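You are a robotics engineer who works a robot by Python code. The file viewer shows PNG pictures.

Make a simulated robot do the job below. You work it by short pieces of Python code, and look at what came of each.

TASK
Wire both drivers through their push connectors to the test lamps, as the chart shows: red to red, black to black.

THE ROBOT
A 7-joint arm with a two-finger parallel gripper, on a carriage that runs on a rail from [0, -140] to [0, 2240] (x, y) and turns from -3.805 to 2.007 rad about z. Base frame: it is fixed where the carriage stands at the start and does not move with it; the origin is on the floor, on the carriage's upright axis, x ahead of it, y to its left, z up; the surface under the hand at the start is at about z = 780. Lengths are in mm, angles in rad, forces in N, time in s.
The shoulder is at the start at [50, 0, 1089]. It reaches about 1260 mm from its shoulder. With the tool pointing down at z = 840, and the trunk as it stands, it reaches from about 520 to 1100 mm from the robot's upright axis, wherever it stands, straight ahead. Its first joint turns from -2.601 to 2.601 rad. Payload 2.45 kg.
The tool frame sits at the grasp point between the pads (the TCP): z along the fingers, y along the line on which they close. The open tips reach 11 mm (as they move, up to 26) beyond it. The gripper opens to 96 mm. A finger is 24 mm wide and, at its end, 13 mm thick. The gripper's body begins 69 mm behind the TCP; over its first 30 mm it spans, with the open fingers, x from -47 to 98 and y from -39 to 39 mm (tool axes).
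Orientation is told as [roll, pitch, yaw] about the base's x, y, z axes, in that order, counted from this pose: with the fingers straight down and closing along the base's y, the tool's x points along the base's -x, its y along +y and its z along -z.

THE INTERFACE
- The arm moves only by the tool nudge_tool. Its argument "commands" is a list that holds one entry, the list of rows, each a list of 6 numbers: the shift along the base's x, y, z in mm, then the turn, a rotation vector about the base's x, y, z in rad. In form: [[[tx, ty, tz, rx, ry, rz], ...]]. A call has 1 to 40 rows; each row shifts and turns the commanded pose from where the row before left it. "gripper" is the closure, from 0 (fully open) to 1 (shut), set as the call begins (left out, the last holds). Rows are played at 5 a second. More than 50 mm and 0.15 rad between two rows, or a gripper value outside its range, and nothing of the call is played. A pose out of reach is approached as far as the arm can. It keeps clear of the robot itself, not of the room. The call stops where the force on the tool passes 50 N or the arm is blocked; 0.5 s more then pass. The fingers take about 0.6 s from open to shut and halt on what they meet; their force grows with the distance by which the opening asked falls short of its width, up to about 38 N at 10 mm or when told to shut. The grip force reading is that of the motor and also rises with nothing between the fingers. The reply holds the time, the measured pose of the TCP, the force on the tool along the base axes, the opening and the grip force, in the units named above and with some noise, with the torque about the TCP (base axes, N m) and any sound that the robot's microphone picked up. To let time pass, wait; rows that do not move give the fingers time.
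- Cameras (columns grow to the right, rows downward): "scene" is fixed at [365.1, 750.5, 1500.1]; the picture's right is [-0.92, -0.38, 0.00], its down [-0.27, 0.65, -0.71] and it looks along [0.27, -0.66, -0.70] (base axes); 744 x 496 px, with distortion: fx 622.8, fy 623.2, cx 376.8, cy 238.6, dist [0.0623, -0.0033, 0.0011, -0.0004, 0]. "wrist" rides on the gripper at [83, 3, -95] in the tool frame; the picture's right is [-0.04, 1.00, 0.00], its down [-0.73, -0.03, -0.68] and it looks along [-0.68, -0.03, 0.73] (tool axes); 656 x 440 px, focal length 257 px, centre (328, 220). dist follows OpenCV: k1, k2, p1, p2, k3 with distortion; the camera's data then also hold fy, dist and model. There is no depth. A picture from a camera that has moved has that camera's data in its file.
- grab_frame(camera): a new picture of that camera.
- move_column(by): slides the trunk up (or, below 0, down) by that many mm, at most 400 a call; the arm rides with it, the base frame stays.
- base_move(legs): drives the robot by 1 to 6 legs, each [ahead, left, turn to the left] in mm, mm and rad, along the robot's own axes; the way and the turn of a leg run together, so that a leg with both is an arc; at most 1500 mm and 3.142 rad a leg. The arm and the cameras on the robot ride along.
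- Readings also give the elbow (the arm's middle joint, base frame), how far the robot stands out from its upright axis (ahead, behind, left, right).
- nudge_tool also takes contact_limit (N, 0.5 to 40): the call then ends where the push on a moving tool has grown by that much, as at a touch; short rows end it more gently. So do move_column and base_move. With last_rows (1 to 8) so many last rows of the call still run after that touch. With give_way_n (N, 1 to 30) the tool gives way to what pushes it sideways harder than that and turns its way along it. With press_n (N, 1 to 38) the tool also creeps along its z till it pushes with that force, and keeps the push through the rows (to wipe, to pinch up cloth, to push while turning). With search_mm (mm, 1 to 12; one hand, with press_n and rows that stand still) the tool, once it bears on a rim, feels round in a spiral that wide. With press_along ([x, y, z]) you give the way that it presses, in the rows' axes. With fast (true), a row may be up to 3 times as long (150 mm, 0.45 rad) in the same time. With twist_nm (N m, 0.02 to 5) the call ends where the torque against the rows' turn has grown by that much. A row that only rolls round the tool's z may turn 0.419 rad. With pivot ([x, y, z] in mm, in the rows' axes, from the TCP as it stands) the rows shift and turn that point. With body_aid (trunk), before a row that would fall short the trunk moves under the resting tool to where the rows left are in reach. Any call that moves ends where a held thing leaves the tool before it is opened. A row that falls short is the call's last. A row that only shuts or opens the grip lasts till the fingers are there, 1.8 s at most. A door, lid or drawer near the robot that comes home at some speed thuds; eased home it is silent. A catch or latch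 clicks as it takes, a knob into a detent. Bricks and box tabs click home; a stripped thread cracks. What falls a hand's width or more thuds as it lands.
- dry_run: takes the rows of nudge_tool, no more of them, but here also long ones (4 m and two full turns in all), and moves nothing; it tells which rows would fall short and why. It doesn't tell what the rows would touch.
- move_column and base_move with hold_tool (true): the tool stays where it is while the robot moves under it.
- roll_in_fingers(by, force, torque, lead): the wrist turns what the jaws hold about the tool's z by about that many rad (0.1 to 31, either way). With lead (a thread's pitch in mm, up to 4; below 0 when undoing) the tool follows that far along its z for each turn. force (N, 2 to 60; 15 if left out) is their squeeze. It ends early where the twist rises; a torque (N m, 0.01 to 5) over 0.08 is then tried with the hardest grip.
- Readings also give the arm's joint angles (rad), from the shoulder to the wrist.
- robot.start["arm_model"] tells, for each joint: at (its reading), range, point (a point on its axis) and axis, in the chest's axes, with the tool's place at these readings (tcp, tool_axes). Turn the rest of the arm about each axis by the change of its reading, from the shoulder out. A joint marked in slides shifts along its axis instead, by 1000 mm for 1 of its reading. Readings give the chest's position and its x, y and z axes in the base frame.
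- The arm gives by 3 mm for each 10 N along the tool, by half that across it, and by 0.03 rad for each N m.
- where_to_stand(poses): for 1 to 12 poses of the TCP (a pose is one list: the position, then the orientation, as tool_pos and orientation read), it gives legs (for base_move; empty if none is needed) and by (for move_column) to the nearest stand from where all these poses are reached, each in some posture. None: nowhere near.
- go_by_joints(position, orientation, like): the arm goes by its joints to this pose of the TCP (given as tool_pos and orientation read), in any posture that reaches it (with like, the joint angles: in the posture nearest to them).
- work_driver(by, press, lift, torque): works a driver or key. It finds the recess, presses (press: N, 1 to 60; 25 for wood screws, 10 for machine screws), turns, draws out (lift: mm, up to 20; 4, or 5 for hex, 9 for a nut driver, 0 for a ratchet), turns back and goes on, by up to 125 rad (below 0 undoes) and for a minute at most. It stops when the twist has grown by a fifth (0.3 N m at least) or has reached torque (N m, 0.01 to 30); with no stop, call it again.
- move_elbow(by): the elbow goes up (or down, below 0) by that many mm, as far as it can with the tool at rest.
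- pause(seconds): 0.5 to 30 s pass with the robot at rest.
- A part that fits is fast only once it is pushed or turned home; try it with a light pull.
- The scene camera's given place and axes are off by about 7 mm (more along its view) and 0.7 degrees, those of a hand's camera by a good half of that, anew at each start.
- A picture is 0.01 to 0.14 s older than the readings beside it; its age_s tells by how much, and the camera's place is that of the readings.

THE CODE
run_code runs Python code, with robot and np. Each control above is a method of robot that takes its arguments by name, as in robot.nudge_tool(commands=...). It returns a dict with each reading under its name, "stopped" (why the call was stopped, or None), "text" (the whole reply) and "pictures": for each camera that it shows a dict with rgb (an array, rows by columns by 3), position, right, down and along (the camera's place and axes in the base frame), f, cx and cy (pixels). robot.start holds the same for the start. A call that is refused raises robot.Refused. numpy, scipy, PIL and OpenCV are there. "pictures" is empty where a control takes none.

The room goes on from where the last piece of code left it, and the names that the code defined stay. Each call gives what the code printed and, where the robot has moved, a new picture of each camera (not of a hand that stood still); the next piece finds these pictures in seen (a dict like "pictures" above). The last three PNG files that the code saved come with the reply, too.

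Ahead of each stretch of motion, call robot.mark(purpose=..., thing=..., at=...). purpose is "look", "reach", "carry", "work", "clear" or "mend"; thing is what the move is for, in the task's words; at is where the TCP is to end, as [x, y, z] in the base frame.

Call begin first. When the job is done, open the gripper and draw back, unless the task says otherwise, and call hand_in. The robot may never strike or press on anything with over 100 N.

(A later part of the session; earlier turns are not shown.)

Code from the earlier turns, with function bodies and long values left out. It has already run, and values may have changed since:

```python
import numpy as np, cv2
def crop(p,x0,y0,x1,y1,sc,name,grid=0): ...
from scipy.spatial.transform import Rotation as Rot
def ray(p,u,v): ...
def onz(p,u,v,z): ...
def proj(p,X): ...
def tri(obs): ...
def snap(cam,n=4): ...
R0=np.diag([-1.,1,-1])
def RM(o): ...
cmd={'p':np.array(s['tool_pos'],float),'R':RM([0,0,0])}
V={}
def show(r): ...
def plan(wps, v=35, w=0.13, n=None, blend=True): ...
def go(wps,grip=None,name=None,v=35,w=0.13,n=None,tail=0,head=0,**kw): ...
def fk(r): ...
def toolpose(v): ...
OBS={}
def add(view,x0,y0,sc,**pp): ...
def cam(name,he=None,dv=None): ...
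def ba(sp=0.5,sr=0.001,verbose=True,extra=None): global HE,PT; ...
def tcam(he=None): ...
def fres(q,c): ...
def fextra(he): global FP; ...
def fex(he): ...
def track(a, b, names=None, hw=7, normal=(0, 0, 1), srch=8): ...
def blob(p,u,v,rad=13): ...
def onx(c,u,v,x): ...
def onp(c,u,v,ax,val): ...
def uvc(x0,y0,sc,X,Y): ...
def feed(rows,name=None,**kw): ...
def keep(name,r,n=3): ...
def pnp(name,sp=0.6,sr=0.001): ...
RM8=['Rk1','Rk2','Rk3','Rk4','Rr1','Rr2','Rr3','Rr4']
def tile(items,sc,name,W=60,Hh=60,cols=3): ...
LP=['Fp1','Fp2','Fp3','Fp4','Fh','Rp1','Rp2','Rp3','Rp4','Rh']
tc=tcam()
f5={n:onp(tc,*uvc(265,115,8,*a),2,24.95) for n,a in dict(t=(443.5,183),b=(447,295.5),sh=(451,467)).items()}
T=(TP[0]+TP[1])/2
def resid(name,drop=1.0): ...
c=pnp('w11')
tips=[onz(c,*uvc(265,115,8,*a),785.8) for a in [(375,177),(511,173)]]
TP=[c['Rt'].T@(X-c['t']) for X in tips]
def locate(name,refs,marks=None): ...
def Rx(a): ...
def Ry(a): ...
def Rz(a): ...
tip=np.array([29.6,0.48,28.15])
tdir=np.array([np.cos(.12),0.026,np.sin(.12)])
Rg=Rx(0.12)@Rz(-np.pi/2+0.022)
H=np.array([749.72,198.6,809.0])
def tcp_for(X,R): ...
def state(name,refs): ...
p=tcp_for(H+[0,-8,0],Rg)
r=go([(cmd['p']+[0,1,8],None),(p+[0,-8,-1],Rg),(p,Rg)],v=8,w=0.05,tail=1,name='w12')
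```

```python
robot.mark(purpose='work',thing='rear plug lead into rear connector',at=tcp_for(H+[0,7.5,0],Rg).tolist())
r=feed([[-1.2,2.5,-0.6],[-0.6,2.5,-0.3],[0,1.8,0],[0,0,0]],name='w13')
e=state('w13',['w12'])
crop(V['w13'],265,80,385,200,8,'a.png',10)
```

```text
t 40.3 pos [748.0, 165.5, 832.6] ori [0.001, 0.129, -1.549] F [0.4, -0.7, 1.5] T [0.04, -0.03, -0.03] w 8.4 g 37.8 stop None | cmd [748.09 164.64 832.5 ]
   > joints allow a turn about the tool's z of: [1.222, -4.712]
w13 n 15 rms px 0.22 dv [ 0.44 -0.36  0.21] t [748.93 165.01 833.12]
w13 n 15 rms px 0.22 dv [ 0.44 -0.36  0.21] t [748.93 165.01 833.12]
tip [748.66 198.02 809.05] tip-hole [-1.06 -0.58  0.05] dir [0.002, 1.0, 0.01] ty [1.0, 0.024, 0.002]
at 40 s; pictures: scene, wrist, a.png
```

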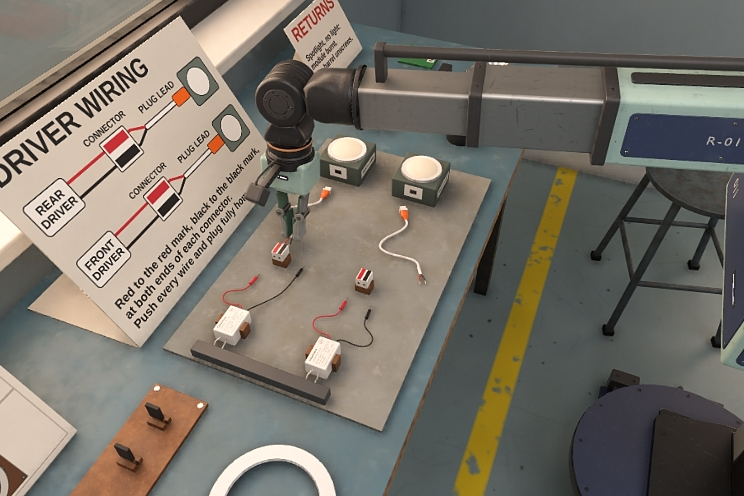

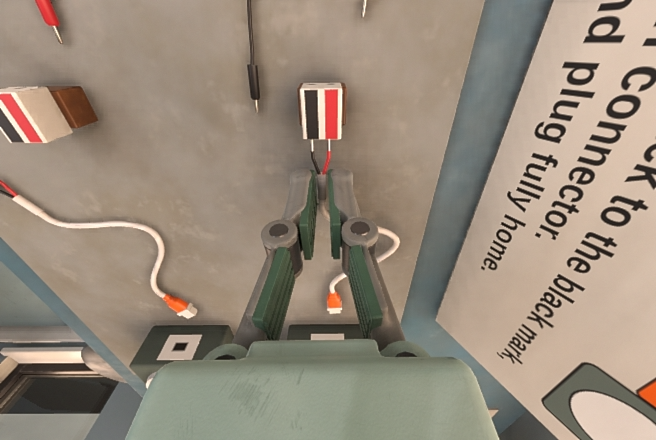

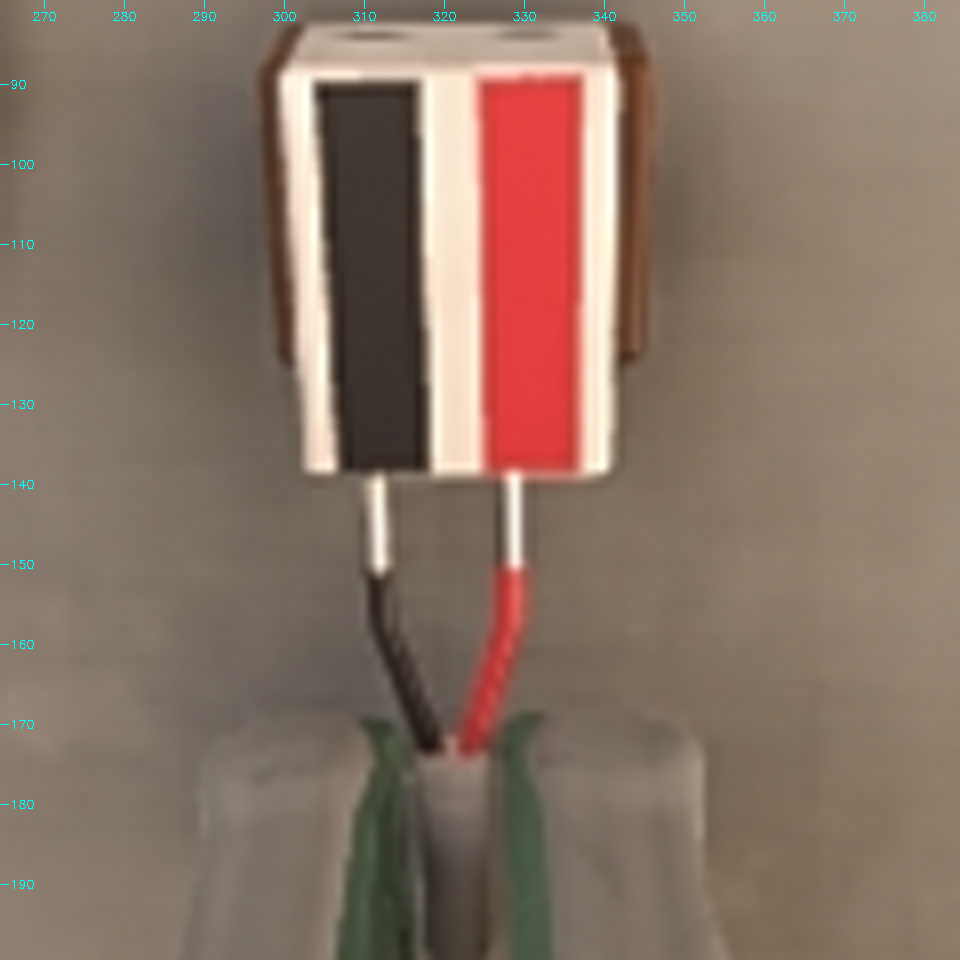

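```python
r=feed([[0.7,0.3,0]]+[[0,1.0,0]]*11+[[0,0,0]]*2,name='w14',contact_limit=9)
e=state('w14',['w13'])
crop(V['w14'],265,80,385,200,8,'a.png',10)
```

```text
t 42.8 pos [751.1, 170.1, 834.1] ori [0.001, 0.118, -1.549] F [0.2, -2.5, 0.2] T [-0.05, 0.02, 0.03] w 8.4 g 38.0 stop stopped in row 10: the force on the tool changed by as much as was asked; the commanded pose now lies on the row's line, as far along as the tool got | cmd [748.79 170.1  832.5 ]
   > joints allow a turn about the tool's z of: [1.222, -4.712]
   > stopped in row 10: the force on the tool changed by as much as was asked; the commanded pose now lies on the row's line, as far along as the tool got
w14 n 15 rms px 0.2 dv [-0.9   0.42 -0.22] t [750.19 169.7  833.28]
w14 n 15 rms px 0.2 dv [-0.9   0.42 -0.22] t [750.19 169.7  833.28]
tip [749.88 202.43 808.83] tip-hole [ 0.16  3.83 -0.17] dir [0.002, 1.0, -0.001] ty [1.0, 0.024, 0.0]
at 43 s; pictures: scene, wrist, a.png
```

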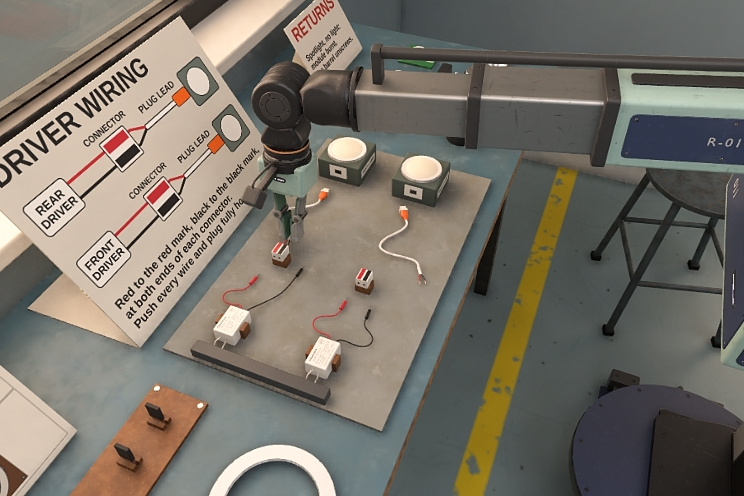

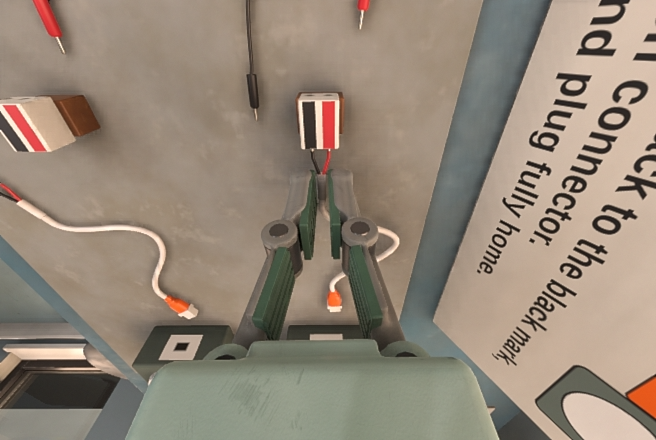

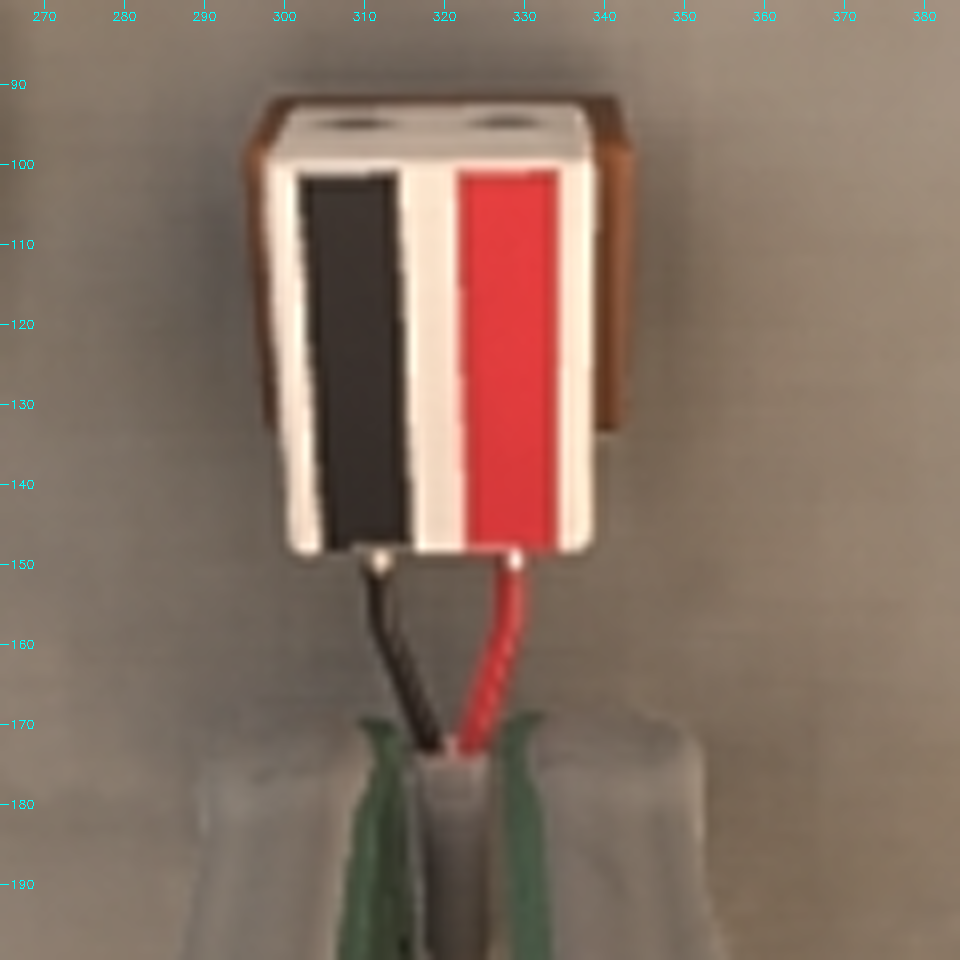

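```python
r=feed([[0,1.0,0]]*8+[[0,0,0]]*2,name='w15',contact_limit=19)
e=state('w15',['w14'])
crop(V['w15'],265,80,385,200,8,'a.png',10)
```

```text
t 44.9 pos [750.4, 173.2, 833.2] ori [0.001, 0.118, -1.547] F [-1.9, -11.1, -1.0] T [-0.26, 0.1, 0.05] w 8.4 g 38.1 stop None | cmd [748.79 178.1  832.5 ]
   > mean force: [-2.12, -10.75, -0.45]
   > joints allow a turn about the tool's z of: [1.222, -4.712]
   > heard: snap
w15 n 15 rms px 0.37 dv [0.1  1.   0.56] t [750.59 173.47 833.56]
w15 n 14 rms px 0.2 dv [0.1  0.98 0.49] t [750.58 173.45 833.48]
tip [750.29 206.19 809.05] tip-hole [0.57 7.59 0.05] dir [0.001, 1.0, -0.001] ty [1.0, 0.025, 0.001]
at 45 s; pictures: scene, wrist, a.png
```

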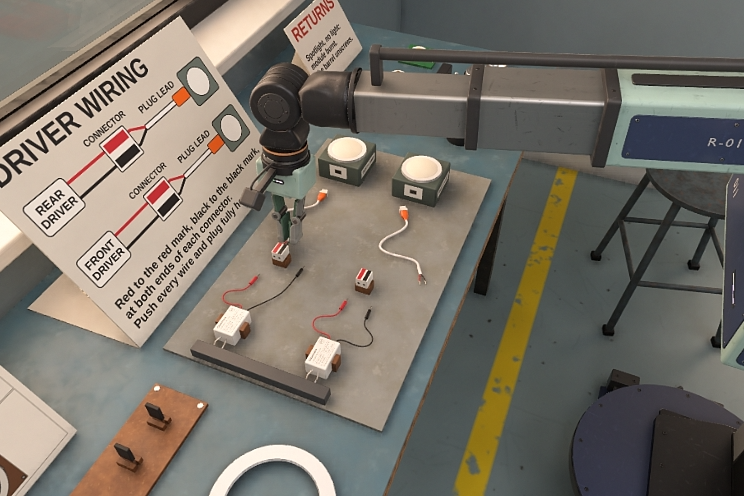

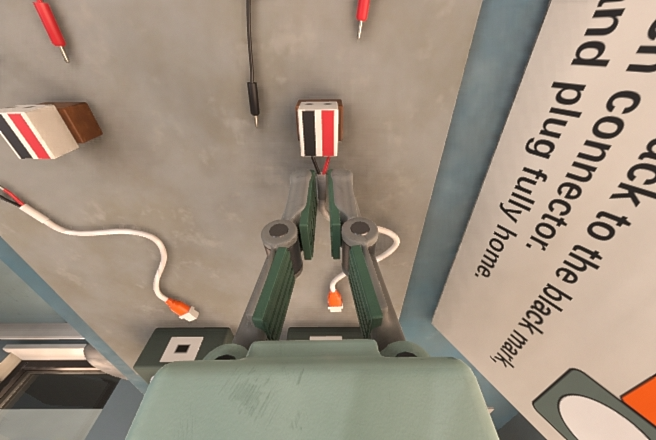

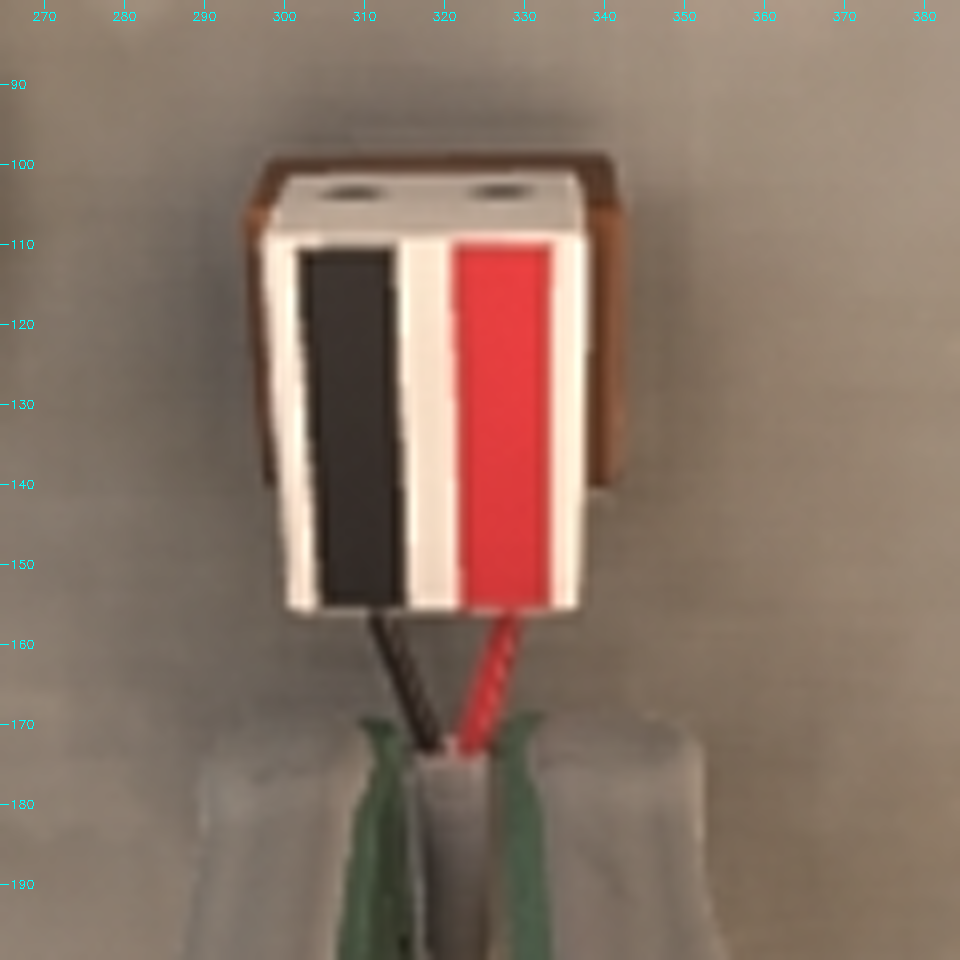

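```python
r=feed([[0,-2.5,0]]*2+[[0,-1.5,0]]*2+[[0,0,0]]*3,name='w16')
e=state('w16',['w15'])
```

```text
t 46.4 pos [750.2, 172.7, 832.7] ori [0.003, 0.138, -1.548] F [2.3, 7.8, -2.4] T [0.15, 0.02, -0.06] w 8.4 g 38.4 stop None | cmd [748.79 170.1  832.5 ]
   > mean force: [2.61, 6.53, -1.76]
   > joints allow a turn about the tool's z of: [1.222, -4.712]
w16 n 12 rms px 0.23 dv [-0.02  0.34  0.28] t [750.44 172.93 833.05]
w16 n 12 rms px 0.23 dv [-0.02  0.34  0.28] t [750.44 172.93 833.05]
tip [750.21 206.12 809.24] tip-hole [0.49 7.52 0.24] dir [0.002, 1.0, 0.018] ty [1.0, 0.024, 0.003]
at 46 s; pictures: scene, wrist
```

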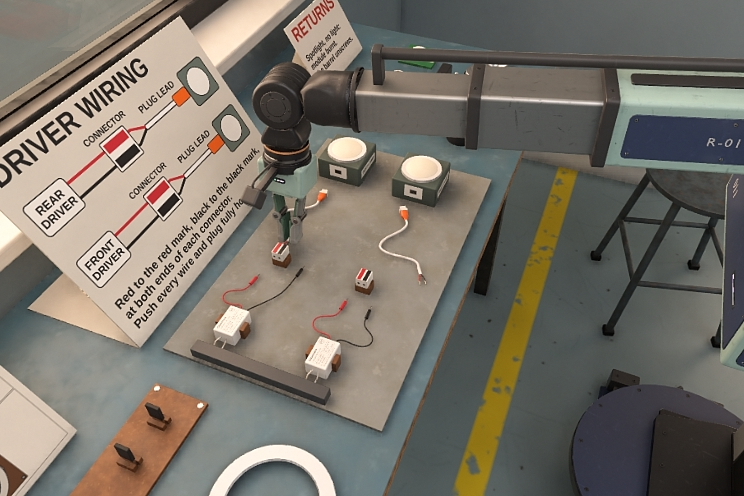

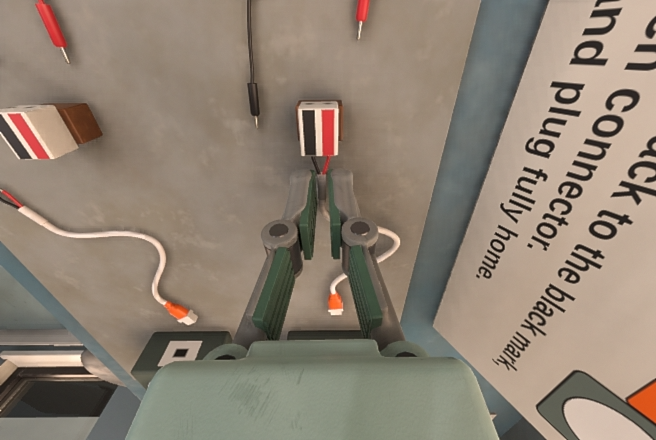

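```python
robot.mark(purpose='clear',thing='rear plug lead, wire end',at=[749,171,850])
r=feed([[0.5,2.5,0],[0,0,0],[0,0,0],[0,-0.5,5],[0,-1.5,12]],gripper=0.78)
robot.mark(purpose='reach',thing='front plug lead, wire end',at=[546.9,144,812.3])
Rf=Rz(-1.037)
r=go([([735,168,858],Rx(0.08)@Rz(-1.5)),([570,147,850],Rf),([548,144,835],Rf),([547,144,819],Rf)],v=28,w=0.1,tail=1,name='w17')
c=locate('w17',['w2','w6'])
crop(V['w17'],265,115,385,245,8,'a.png',10)
crop(V['w17'],400,90,656,290,5,'b.png',10)
```

```text
t 48.0 pos [751.0, 170.9, 850.4] ori [-0.001, 0.125, -1.549] F [0.1, 0.1, 1.0] T [0.0, -0.01, -0.04] w 20.7 g 0.1 stop None | cmd [749.29 170.6  849.5 ]
   > joints allow a turn about the tool's z of: [1.222, -4.712]
t 50.4 pos [550.4, 145.0, 821.1] ori [0.002, 0.01, -1.036] F [-0.7, 0.3, 0.4] T [-0.01, 0.01, 0.03] w 20.7 g 0.1 stop None | cmd [547. 144. 819.]
   > joints allow a turn about the tool's z of: [1.571, -4.189]
w17 n 12 rms px 0.52 dv [-0.61  0.59  0.77] t [549.8  144.58 821.85]
w17 n 10 rms px 0.28 dv [-0.61  0.61  0.73] t [549.8  144.59 821.81]
at 50 s; pictures: scene, wrist, a.png, b.png
```

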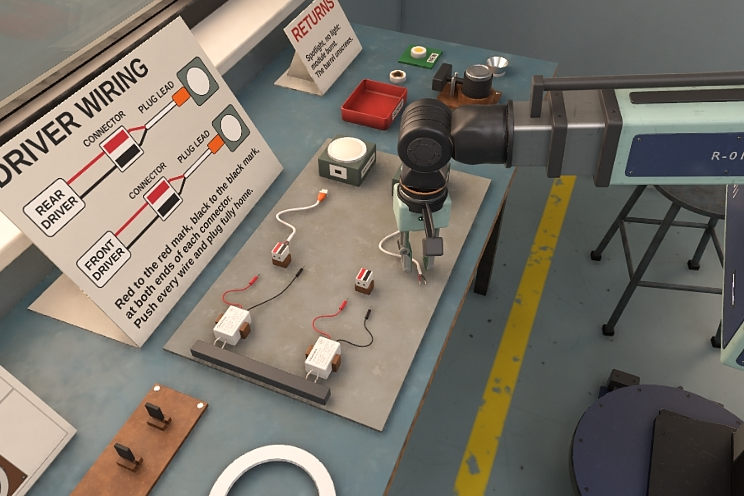

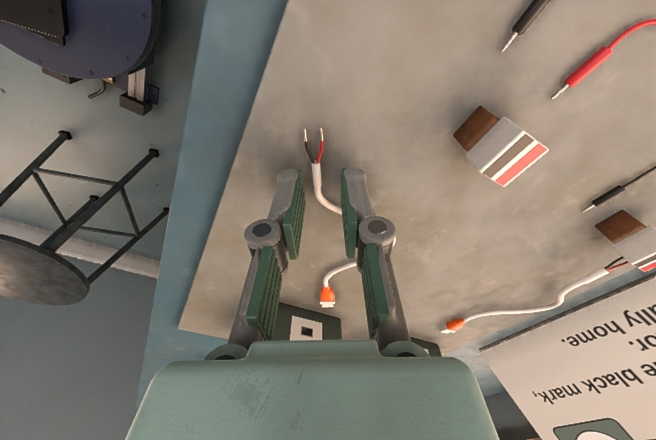

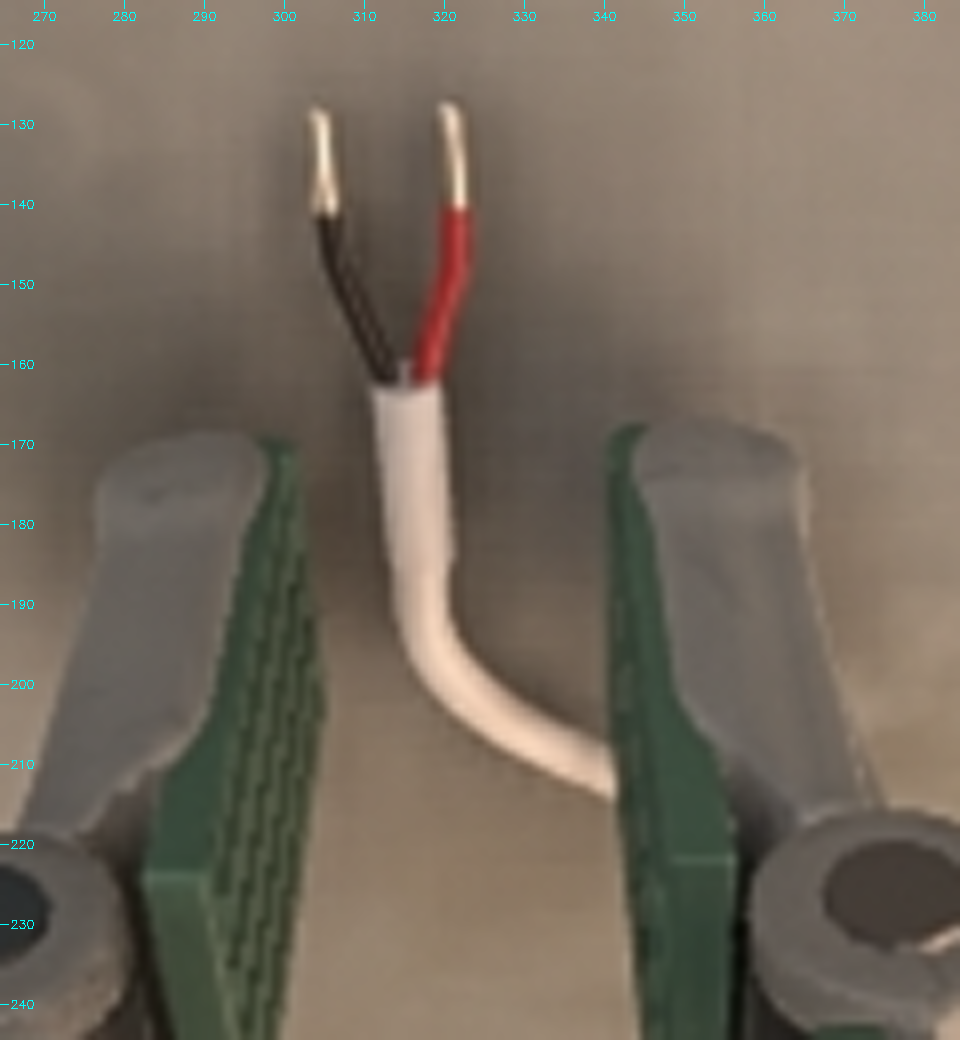

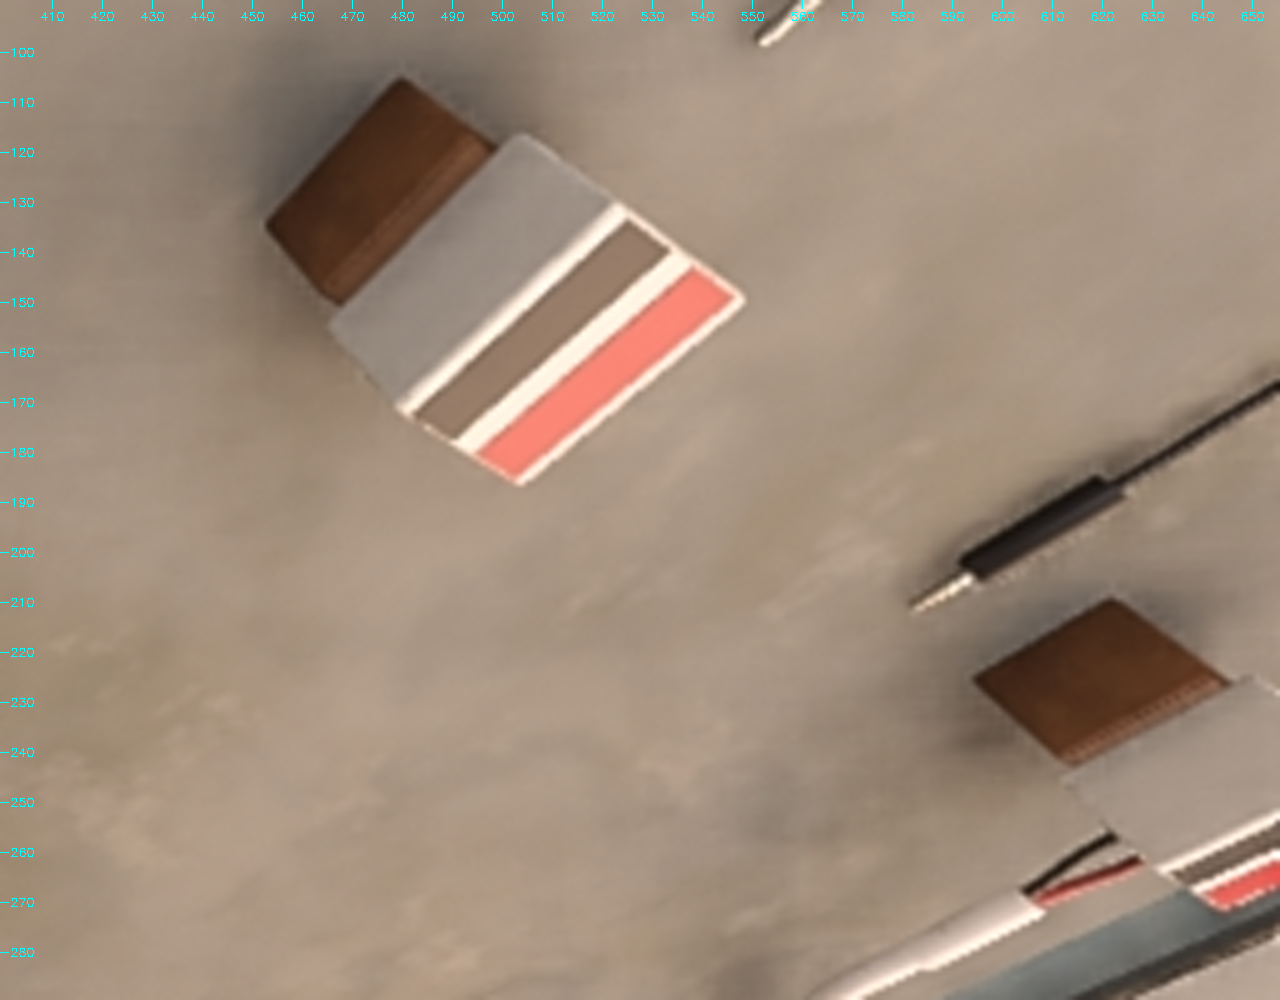

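```python
add('w17',265,115,8,gbt=(318,107),gbb=(329,214),grt=(448,101),grb=(456,209),gs1=(405,380))
add('w17',400,90,5,Fk1=(627,218),Fk2=(674,251),Fk3=(453,443),Fk4=(411,415),Fr1=(695,265),Fr2=(737,298),Fr3=(514,482),Fr4=(473,456),Rbt=(908,608),Rw1=(1112,596),Rw2=(971,678))
import time;t0=time.time(); ba(sp=0.5,extra=fex,verbose=False); print(time.time()-t0)
for n in PT:
    if n[0] in 'Fg': print(n,PT[n])
c=cam('w17'); d=(PT['gbt']+PT['grt'])/2-PT['gs1']; d[2]=0; d/=np.linalg.norm(d); g=PT['gs1']-10.3*d; e=g-c['t']; print(c['t'],g,e)
```

```text
cost 370.9402976769735 dof 581 HE [2.99 2.66 0.05] [-2.03  3.07 -4.46] sd [0.33 0.23 0.65] [1.14 1.36 1.59]
w0 [-0.39  0.06 -0.07] [0.2  0.48 0.1 ] tp-T [-0.14 -0.15  0.71]
w1 [ 0.05 -0.64 -0.18] [-0.2  -0.27 -1.31] tp-T [-0.48  0.18 -0.43]
w11 [-0.93 -0.43  0.1 ] [-0.57  0.55  0.24] tp-T [-0.47  0.54 -0.15]
w12 [0.25 0.46 0.17] [ 0.03 -0.1   0.51] tp-T [ 0.06 -0.26 -0.06]
w13 [ 0.57 -0.51  0.1 ] [ 0.22 -0.39  0.49] tp-T [-0.49  0.12 -0.31]
w14 [-0.78  0.26 -0.33] [0.22 0.18 0.89] tp-T [0.01 0.81 0.6 ]
w15 [0.23 0.82 0.33] [-0.24  0.13 -0.49] tp-T [-0.09  0.73  0.21]
w16 [0.1  0.17 0.18] [-0.03 -0.01  0.6 ] tp-T [-0.26  0.11 -0.07]
w17 [-0.15  0.37  0.41] [-0.36 -1.17  0.38] tp-T [-0.01  1.01  0.02]
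w2 [ 0.06 -0.24 -0.31] [0.39 0.2  0.6 ] tp-T [ 0.22 -0.21  0.16]
w3 [-0.09 -0.4  -0.26] [ 0.48 -0.51 -0.46] tp-T [0.05 0.53 1.07]
w4 [ 0.24  0.2  -0.15] [-0.36  0.2  -0.57] tp-T [-0.07  0.96 -0.07]
w5 [ 0.24  0.15 -0.16] [-0.12  0.47 -0.93] tp-T [-0.12  0.94 -0.1 ]
w6 [ 0.33 -0.34  0.2 ] [-0.35 -0.32 -0.  ] tp-T [-0.45  0.9  -0.3 ]
w7 [ 0.09 -0.33 -0.26] [-0.04 -0.1  -0.38] tp-T [ 0.21  0.42 -0.34]
w8 [-0.3   0.09  0.18] [0.   0.06 0.04] tp-T [-0.13  0.94  0.12]
w9 [0.48 0.31 0.06] [0.45 0.87 0.73] tp-T [-1.    0.26 -0.42]
1.2761666774749756
Fp1 [593.84   2.05 796.21]
Fp2 [625.92   0.34 795.23]
Fp3 [626.27   0.71 820.33]
Fp4 [593.64   0.46 820.2 ]
Fh [609.84   1.12 807.88]
Fr1 [611.61 220.49 817.15]
Fr2 [617.43 220.47 817.15]
Fr3 [617.26 199.31 817.02]
Fr4 [611.58 199.38 817.  ]
Fk3 [608.6  199.39 817.06]
Fk4 [602.97 199.52 817.09]
gbt [527.43 168.12 787.64]
gbb [531.14 162.04 787.58]
grt [534.54 172.54 787.55]
grb [538.43 166.44 787.54]
gs1 [541.33 153.12 787.42]
gs2 [548.81 139.53 786.89]
Fk1 [602.71 220.52 817.21]
Fk2 [608.75 220.51 817.14]
Fhr [614.4  221.44 809.04]
[550.26 144.35 821.49] [546.63 144.3  787.42] [ -3.63  -0.06 -34.06]
at 50 s; pictures: none, as the robot has not moved
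```

```python
r=feed([[-1.8,0,-3],[-0.9,0,-3],[0,0,-1.5]]+[[0,0,-0.8]]*7,contact_limit=2.0)
if r['stopped']:
    r=feed([[0,0,-0.6]]+[[0,0,0]]*3,gripper=1.0,name='w18')
    c=locate('w18',['w17'])
    crop(V['w18'],265,115,385,245,8,'a.png',10)
```

```text
t 52.0 pos [546.6, 144.0, 811.9] ori [0.002, 0.01, -1.036] F [-0.4, -0.6, 0.6] T [-0.02, -0.02, -0.02] w 20.7 g 0.0 stop stopped in row 6: the force on the tool changed by as much as was asked; the commanded pose now lies on the row's line, as far along as the tool got | cmd [544.3 144.  811.9]
   > joints allow a turn about the tool's z of: [1.571, -4.189]
   > stopped in row 6: the force on the tool changed by as much as was asked; the commanded pose now lies on the row's line, as far along as the tool got
t 53.4 pos [546.1, 143.8, 811.7] ori [0.001, 0.011, -1.036] F [1.6, 0.6, 3.1] T [0.03, 0.0, -0.02] w 8.1 g 38.0 stop None | cmd [544.3 144.  811.3]
   > mean force: [1.83, 0.69, 2.4]
   > joints allow a turn about the tool's z of: [1.571, -4.189]
w18 n 9 rms px 0.18 dv [0.14 0.09 0.62] t [546.38 143.51 812.49]
w18 n 9 rms px 0.18 dv [0.14 0.09 0.62] t [546.38 143.51 812.49]
at 53 s; pictures: scene, wrist, a.png
```

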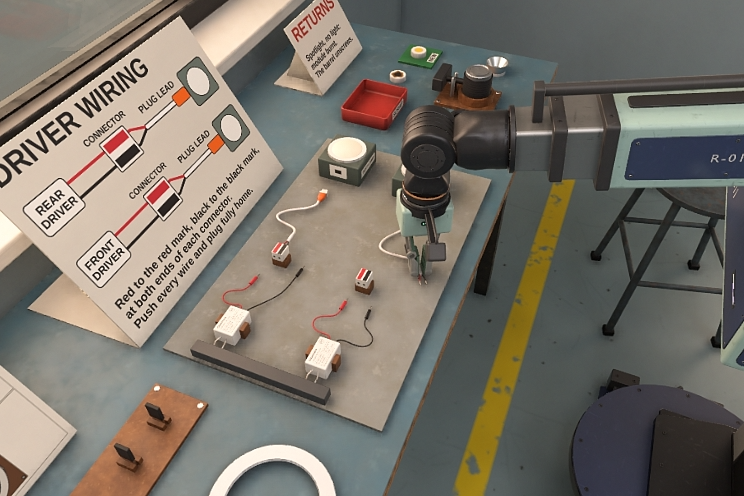

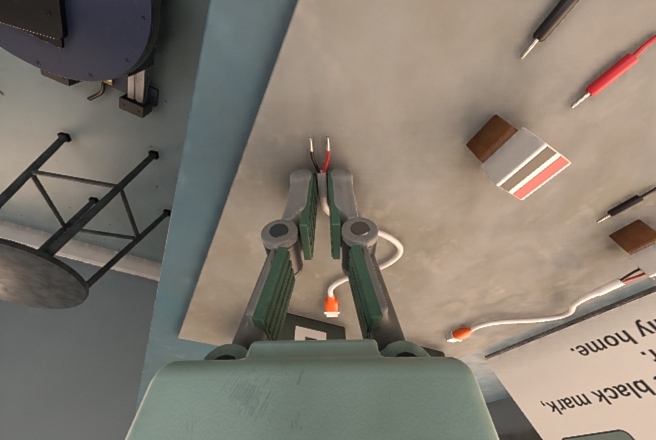

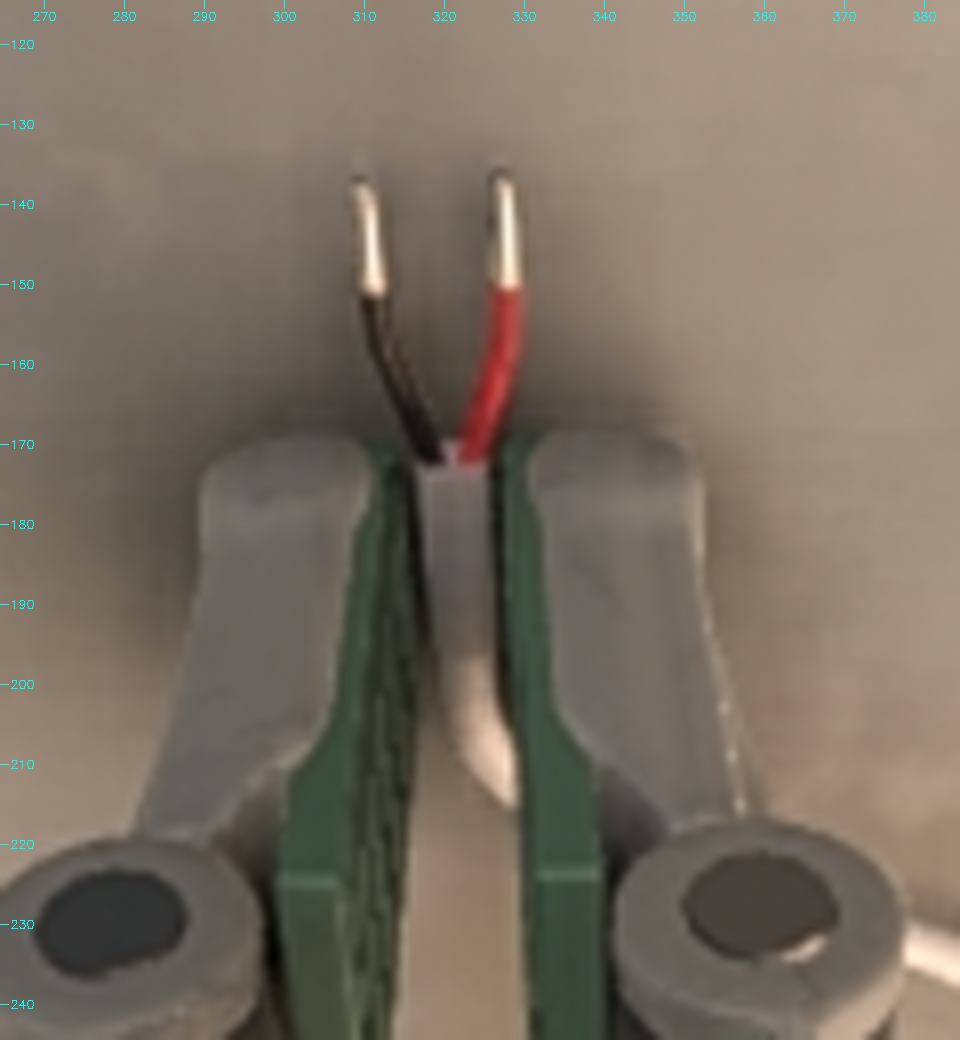

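```python
def intool(c,uv,z): return c['Rt'].T@(onz(c,*uv,z)-c['t'])
q={n:intool(c,uvc(265,115,8,*a),787.5) for n,a in dict(bt=(362,177),rt=(500,171),bb=(373,294),rb=(508,288),sh=(451,459)).items()}; print(q)
tip=(q['bt']+q['rt'])/2; tdir=tip-q['sh']; tdir/=np.linalg.norm(tdir); print(tip,tdir)
def align(axis,roll=0.0):
    # base rotation that lays tdir along axis (+-y), then rolls about base y
    Rb=Rz(-np.pi/2 if axis[1]>0 else np.pi/2); a=Rb@R0@tdir; b=np.array(axis,float)/np.linalg.norm(axis)
    k=np.cross(a,b); return Ry(roll)@Rot.from_rotvec(k/max(np.linalg.norm(k),1e-9)*np.arccos(np.clip(a@b,-1,1))).as_matrix()@Rb
near=np.mean([PT[n] for n in ['Fk3','Fk4','Fr3','Fr4']],0); H=np.array([near[0],near[1]-0.85,809.0]); print(H)
Rg=align([0,1,0]); p=tcp_for(H+[0,-8,0],Rg); print(p)
robot.mark(purpose='carry',thing='front plug lead, wire end',at=p.tolist())
r=go([(cmd['p']+[2,0.5,12],None),(p+[-18,-8,0],Rz(0.12)@Rg),(p,Rg)],v=16,w=0.09,tail=1,name='w19')
e=state('w19',['w9','w5'])
crop(V['w19'],265,60,385,180,8,'a.png',10)
```

```text
{'bt': array([31.02, -4.39, 25.35]), 'rt': array([31.09,  4.04, 25.36]), 'bb': array([23.26, -4.33, 25.25]), 'rb': array([23.35,  4.27, 25.27]), 'sh': array([10.99, -0.01, 25.12])}
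[31.05 -0.17 25.35] [ 1.   -0.01  0.01]
[610.1  198.55 809.  ]
[610.02 159.2  833.99]
t 55.5 pos [611.5, 159.3, 833.0] ori [-0.004, 0.02, -1.578] F [-0.1, -0.9, 0.3] T [0.0, -0.01, 0.01] w 8.1 g 36.9 stop None | cmd [610.02 159.2  833.99]
   > joints allow a turn about the tool's z of: [1.047, -4.712]
w19 n 21 rms px 0.27 dv [ 0.58 -0.62  0.19] t [611.91 158.48 834.03]
w19 n 21 rms px 0.27 dv [ 0.58 -0.62  0.19] t [611.91 158.48 834.03]
tip [611.8  190.01 809.28] tip-hole [ 1.7  -8.54  0.28] dir [-0.003, 1.0, 0.007] ty [1.0, -0.006, -0.004]
at 56 s; pictures: scene, wrist, a.png
```

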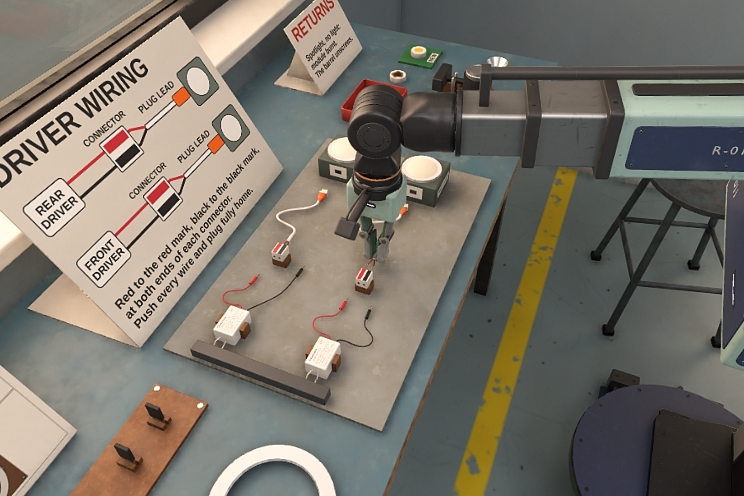

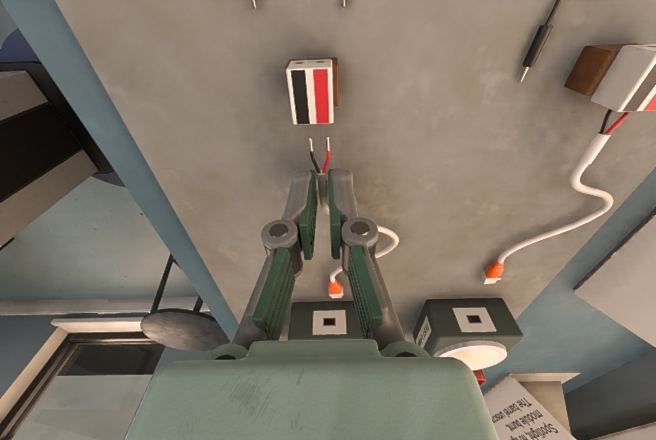

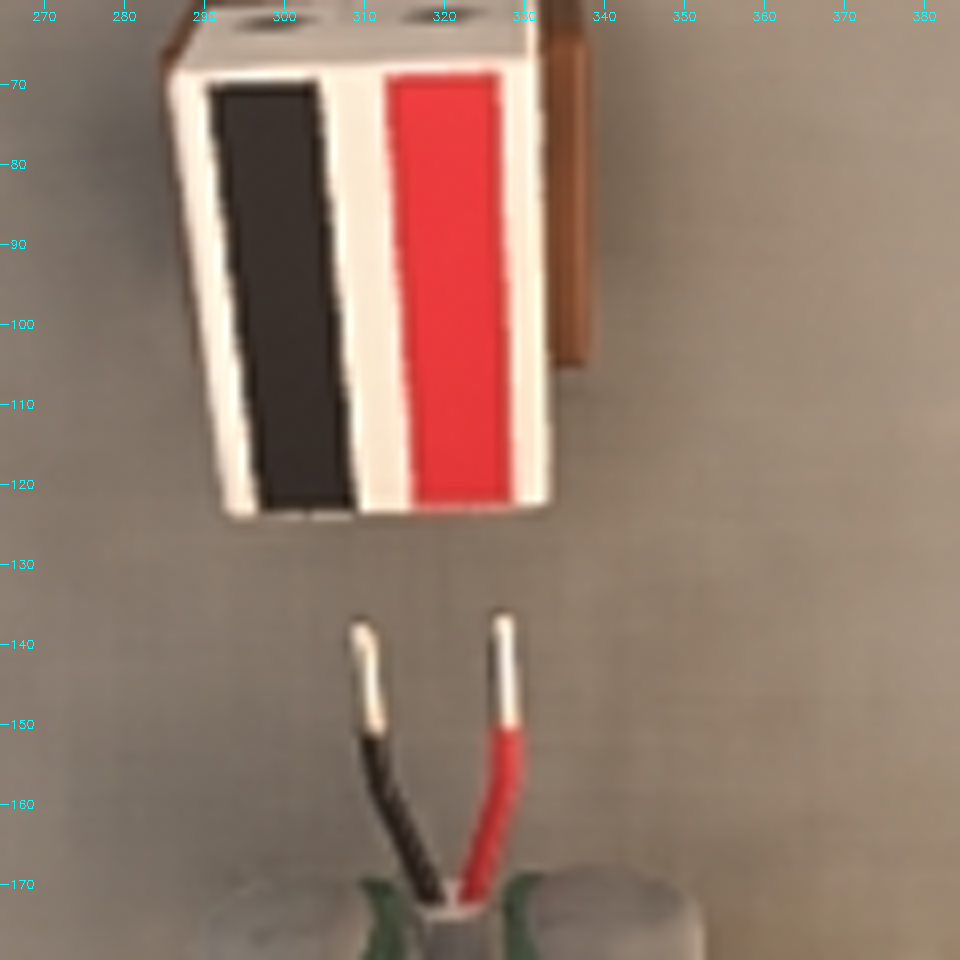

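```python
robot.mark(purpose='work',thing='front plug lead into front connector',at=tcp_for(H+[0,7.6,0],Rg).tolist())
r=feed([[-0.8,2.8,-0.2],[-0.4,2.8,0],[0,2.0,0],[0,0,0]],name='w20')
e=state('w20',['w19'])
if abs(e[0])<1.2 and abs(e[2])<0.9:
    r=feed([[-0.7*e[0],0.5,-e[2]]]+[[0,1.1,0]]*11+[[0,0,0]]*2,name='w21',contact_limit=15)
    e=state('w21',['w20'])
    crop(V['w21'],265,80,385,200,8,'a.png',10)
```

```text
t 56.5 pos [611.6, 167.4, 833.0] ori [-0.003, 0.02, -1.578] F [0.1, -1.5, -0.8] T [-0.06, 0.0, -0.01] w 8.1 g 38.0 stop None | cmd [608.82 166.8  833.79]
   > joints allow a turn about the tool's z of: [1.047, -4.712]
w20 n 20 rms px 0.27 dv [0.11 0.38 0.62] t [610.89 166.93 833.17]
w20 n 20 rms px 0.27 dv [0.11 0.38 0.62] t [610.89 166.93 833.17]
tip [610.79 198.46 808.41] tip-hole [ 0.69 -0.08 -0.59] dir [-0.003, 1.0, 0.007] ty [1.0, -0.006, -0.004]
t 59.6 pos [610.2, 175.0, 834.0] ori [-0.003, 0.005, -1.578] F [1.0, -9.0, -3.8] T [-0.3, -0.03, -0.03] w 8.1 g 37.9 stop None | cmd [608.34 179.4  834.38]
   > mean force: [0.7, -8.95, -3.15]
   > joints allow a turn about the tool's z of: [1.047, -4.887]
   > heard: snap
w21 n 19 rms px 0.24 dv [0.06 0.02 0.44] t [609.86 175.22 834.07]
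w21 n 19 rms px 0.24 dv [0.06 0.02 0.44] t [609.86 175.22 834.07]
tip [609.79 206.43 808.9 ] tip-hole [-0.31  7.88 -0.1 ] dir [-0.002, 1.0, -0.006] ty [1.0, -0.006, -0.004]
at 60 s; pictures: scene, wrist, a.png
```

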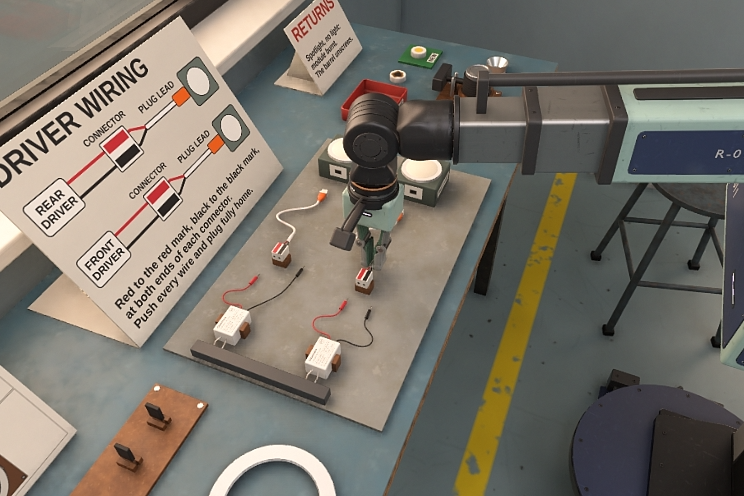

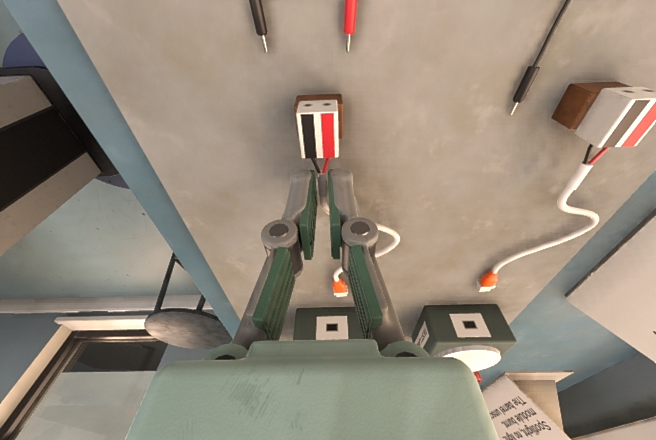

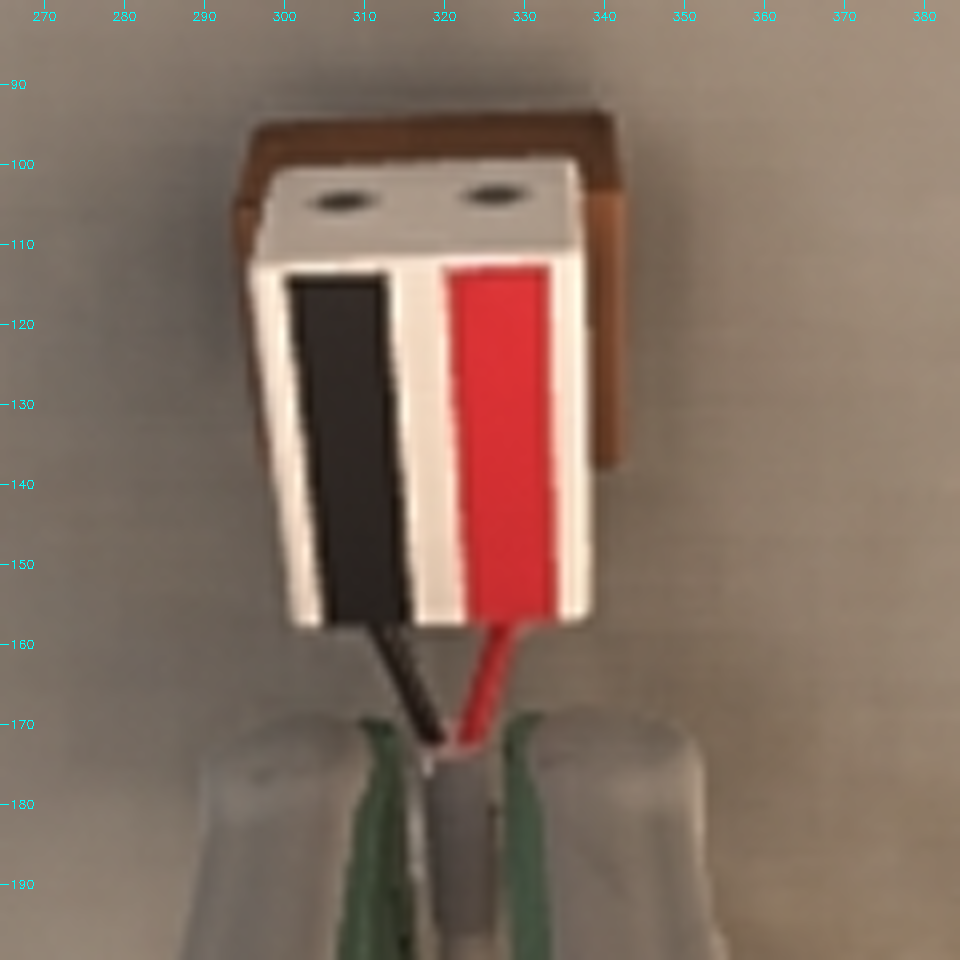

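```python
r=feed([[0,-2.5,-0.4],[0,-2.5,0],[0,-1.8,0]]+[[0,0,0]]*3,name='w22')
e=state('w22',['w21'])
crop(V['w19'],300,255,370,345,10,'a.png',10)
crop(V['w19'],430,235,540,345,9,'b.png',10)
crop(V['w2'],180,205,230,255,16,'c.png',10)
```

```text
t 60.9 pos [610.8, 174.3, 832.9] ori [-0.005, 0.024, -1.575] F [-1.8, 7.6, -2.6] T [0.11, 0.03, 0.02] w 8.1 g 37.9 stop None | cmd [608.34 172.6  833.98]
   > mean force: [-0.68, 7.17, -2.73]
   > joints allow a turn about the tool's z of: [1.047, -4.887]
w22 n 19 rms px 0.89 dv [-0.41  0.21  0.68] t [609.95 174.73 833.65]
w22 n 17 rms px 0.28 dv [-0.42  0.17  0.55] t [609.93 174.69 833.51]
tip [609.73 206.38 808.95] tip-hole [-0.37  7.83 -0.05] dir [-0.005, 1.0, 0.013] ty [1.0, -0.003, -0.005]
at 61 s; pictures: scene, wrist, a.png, b.png, c.png
```

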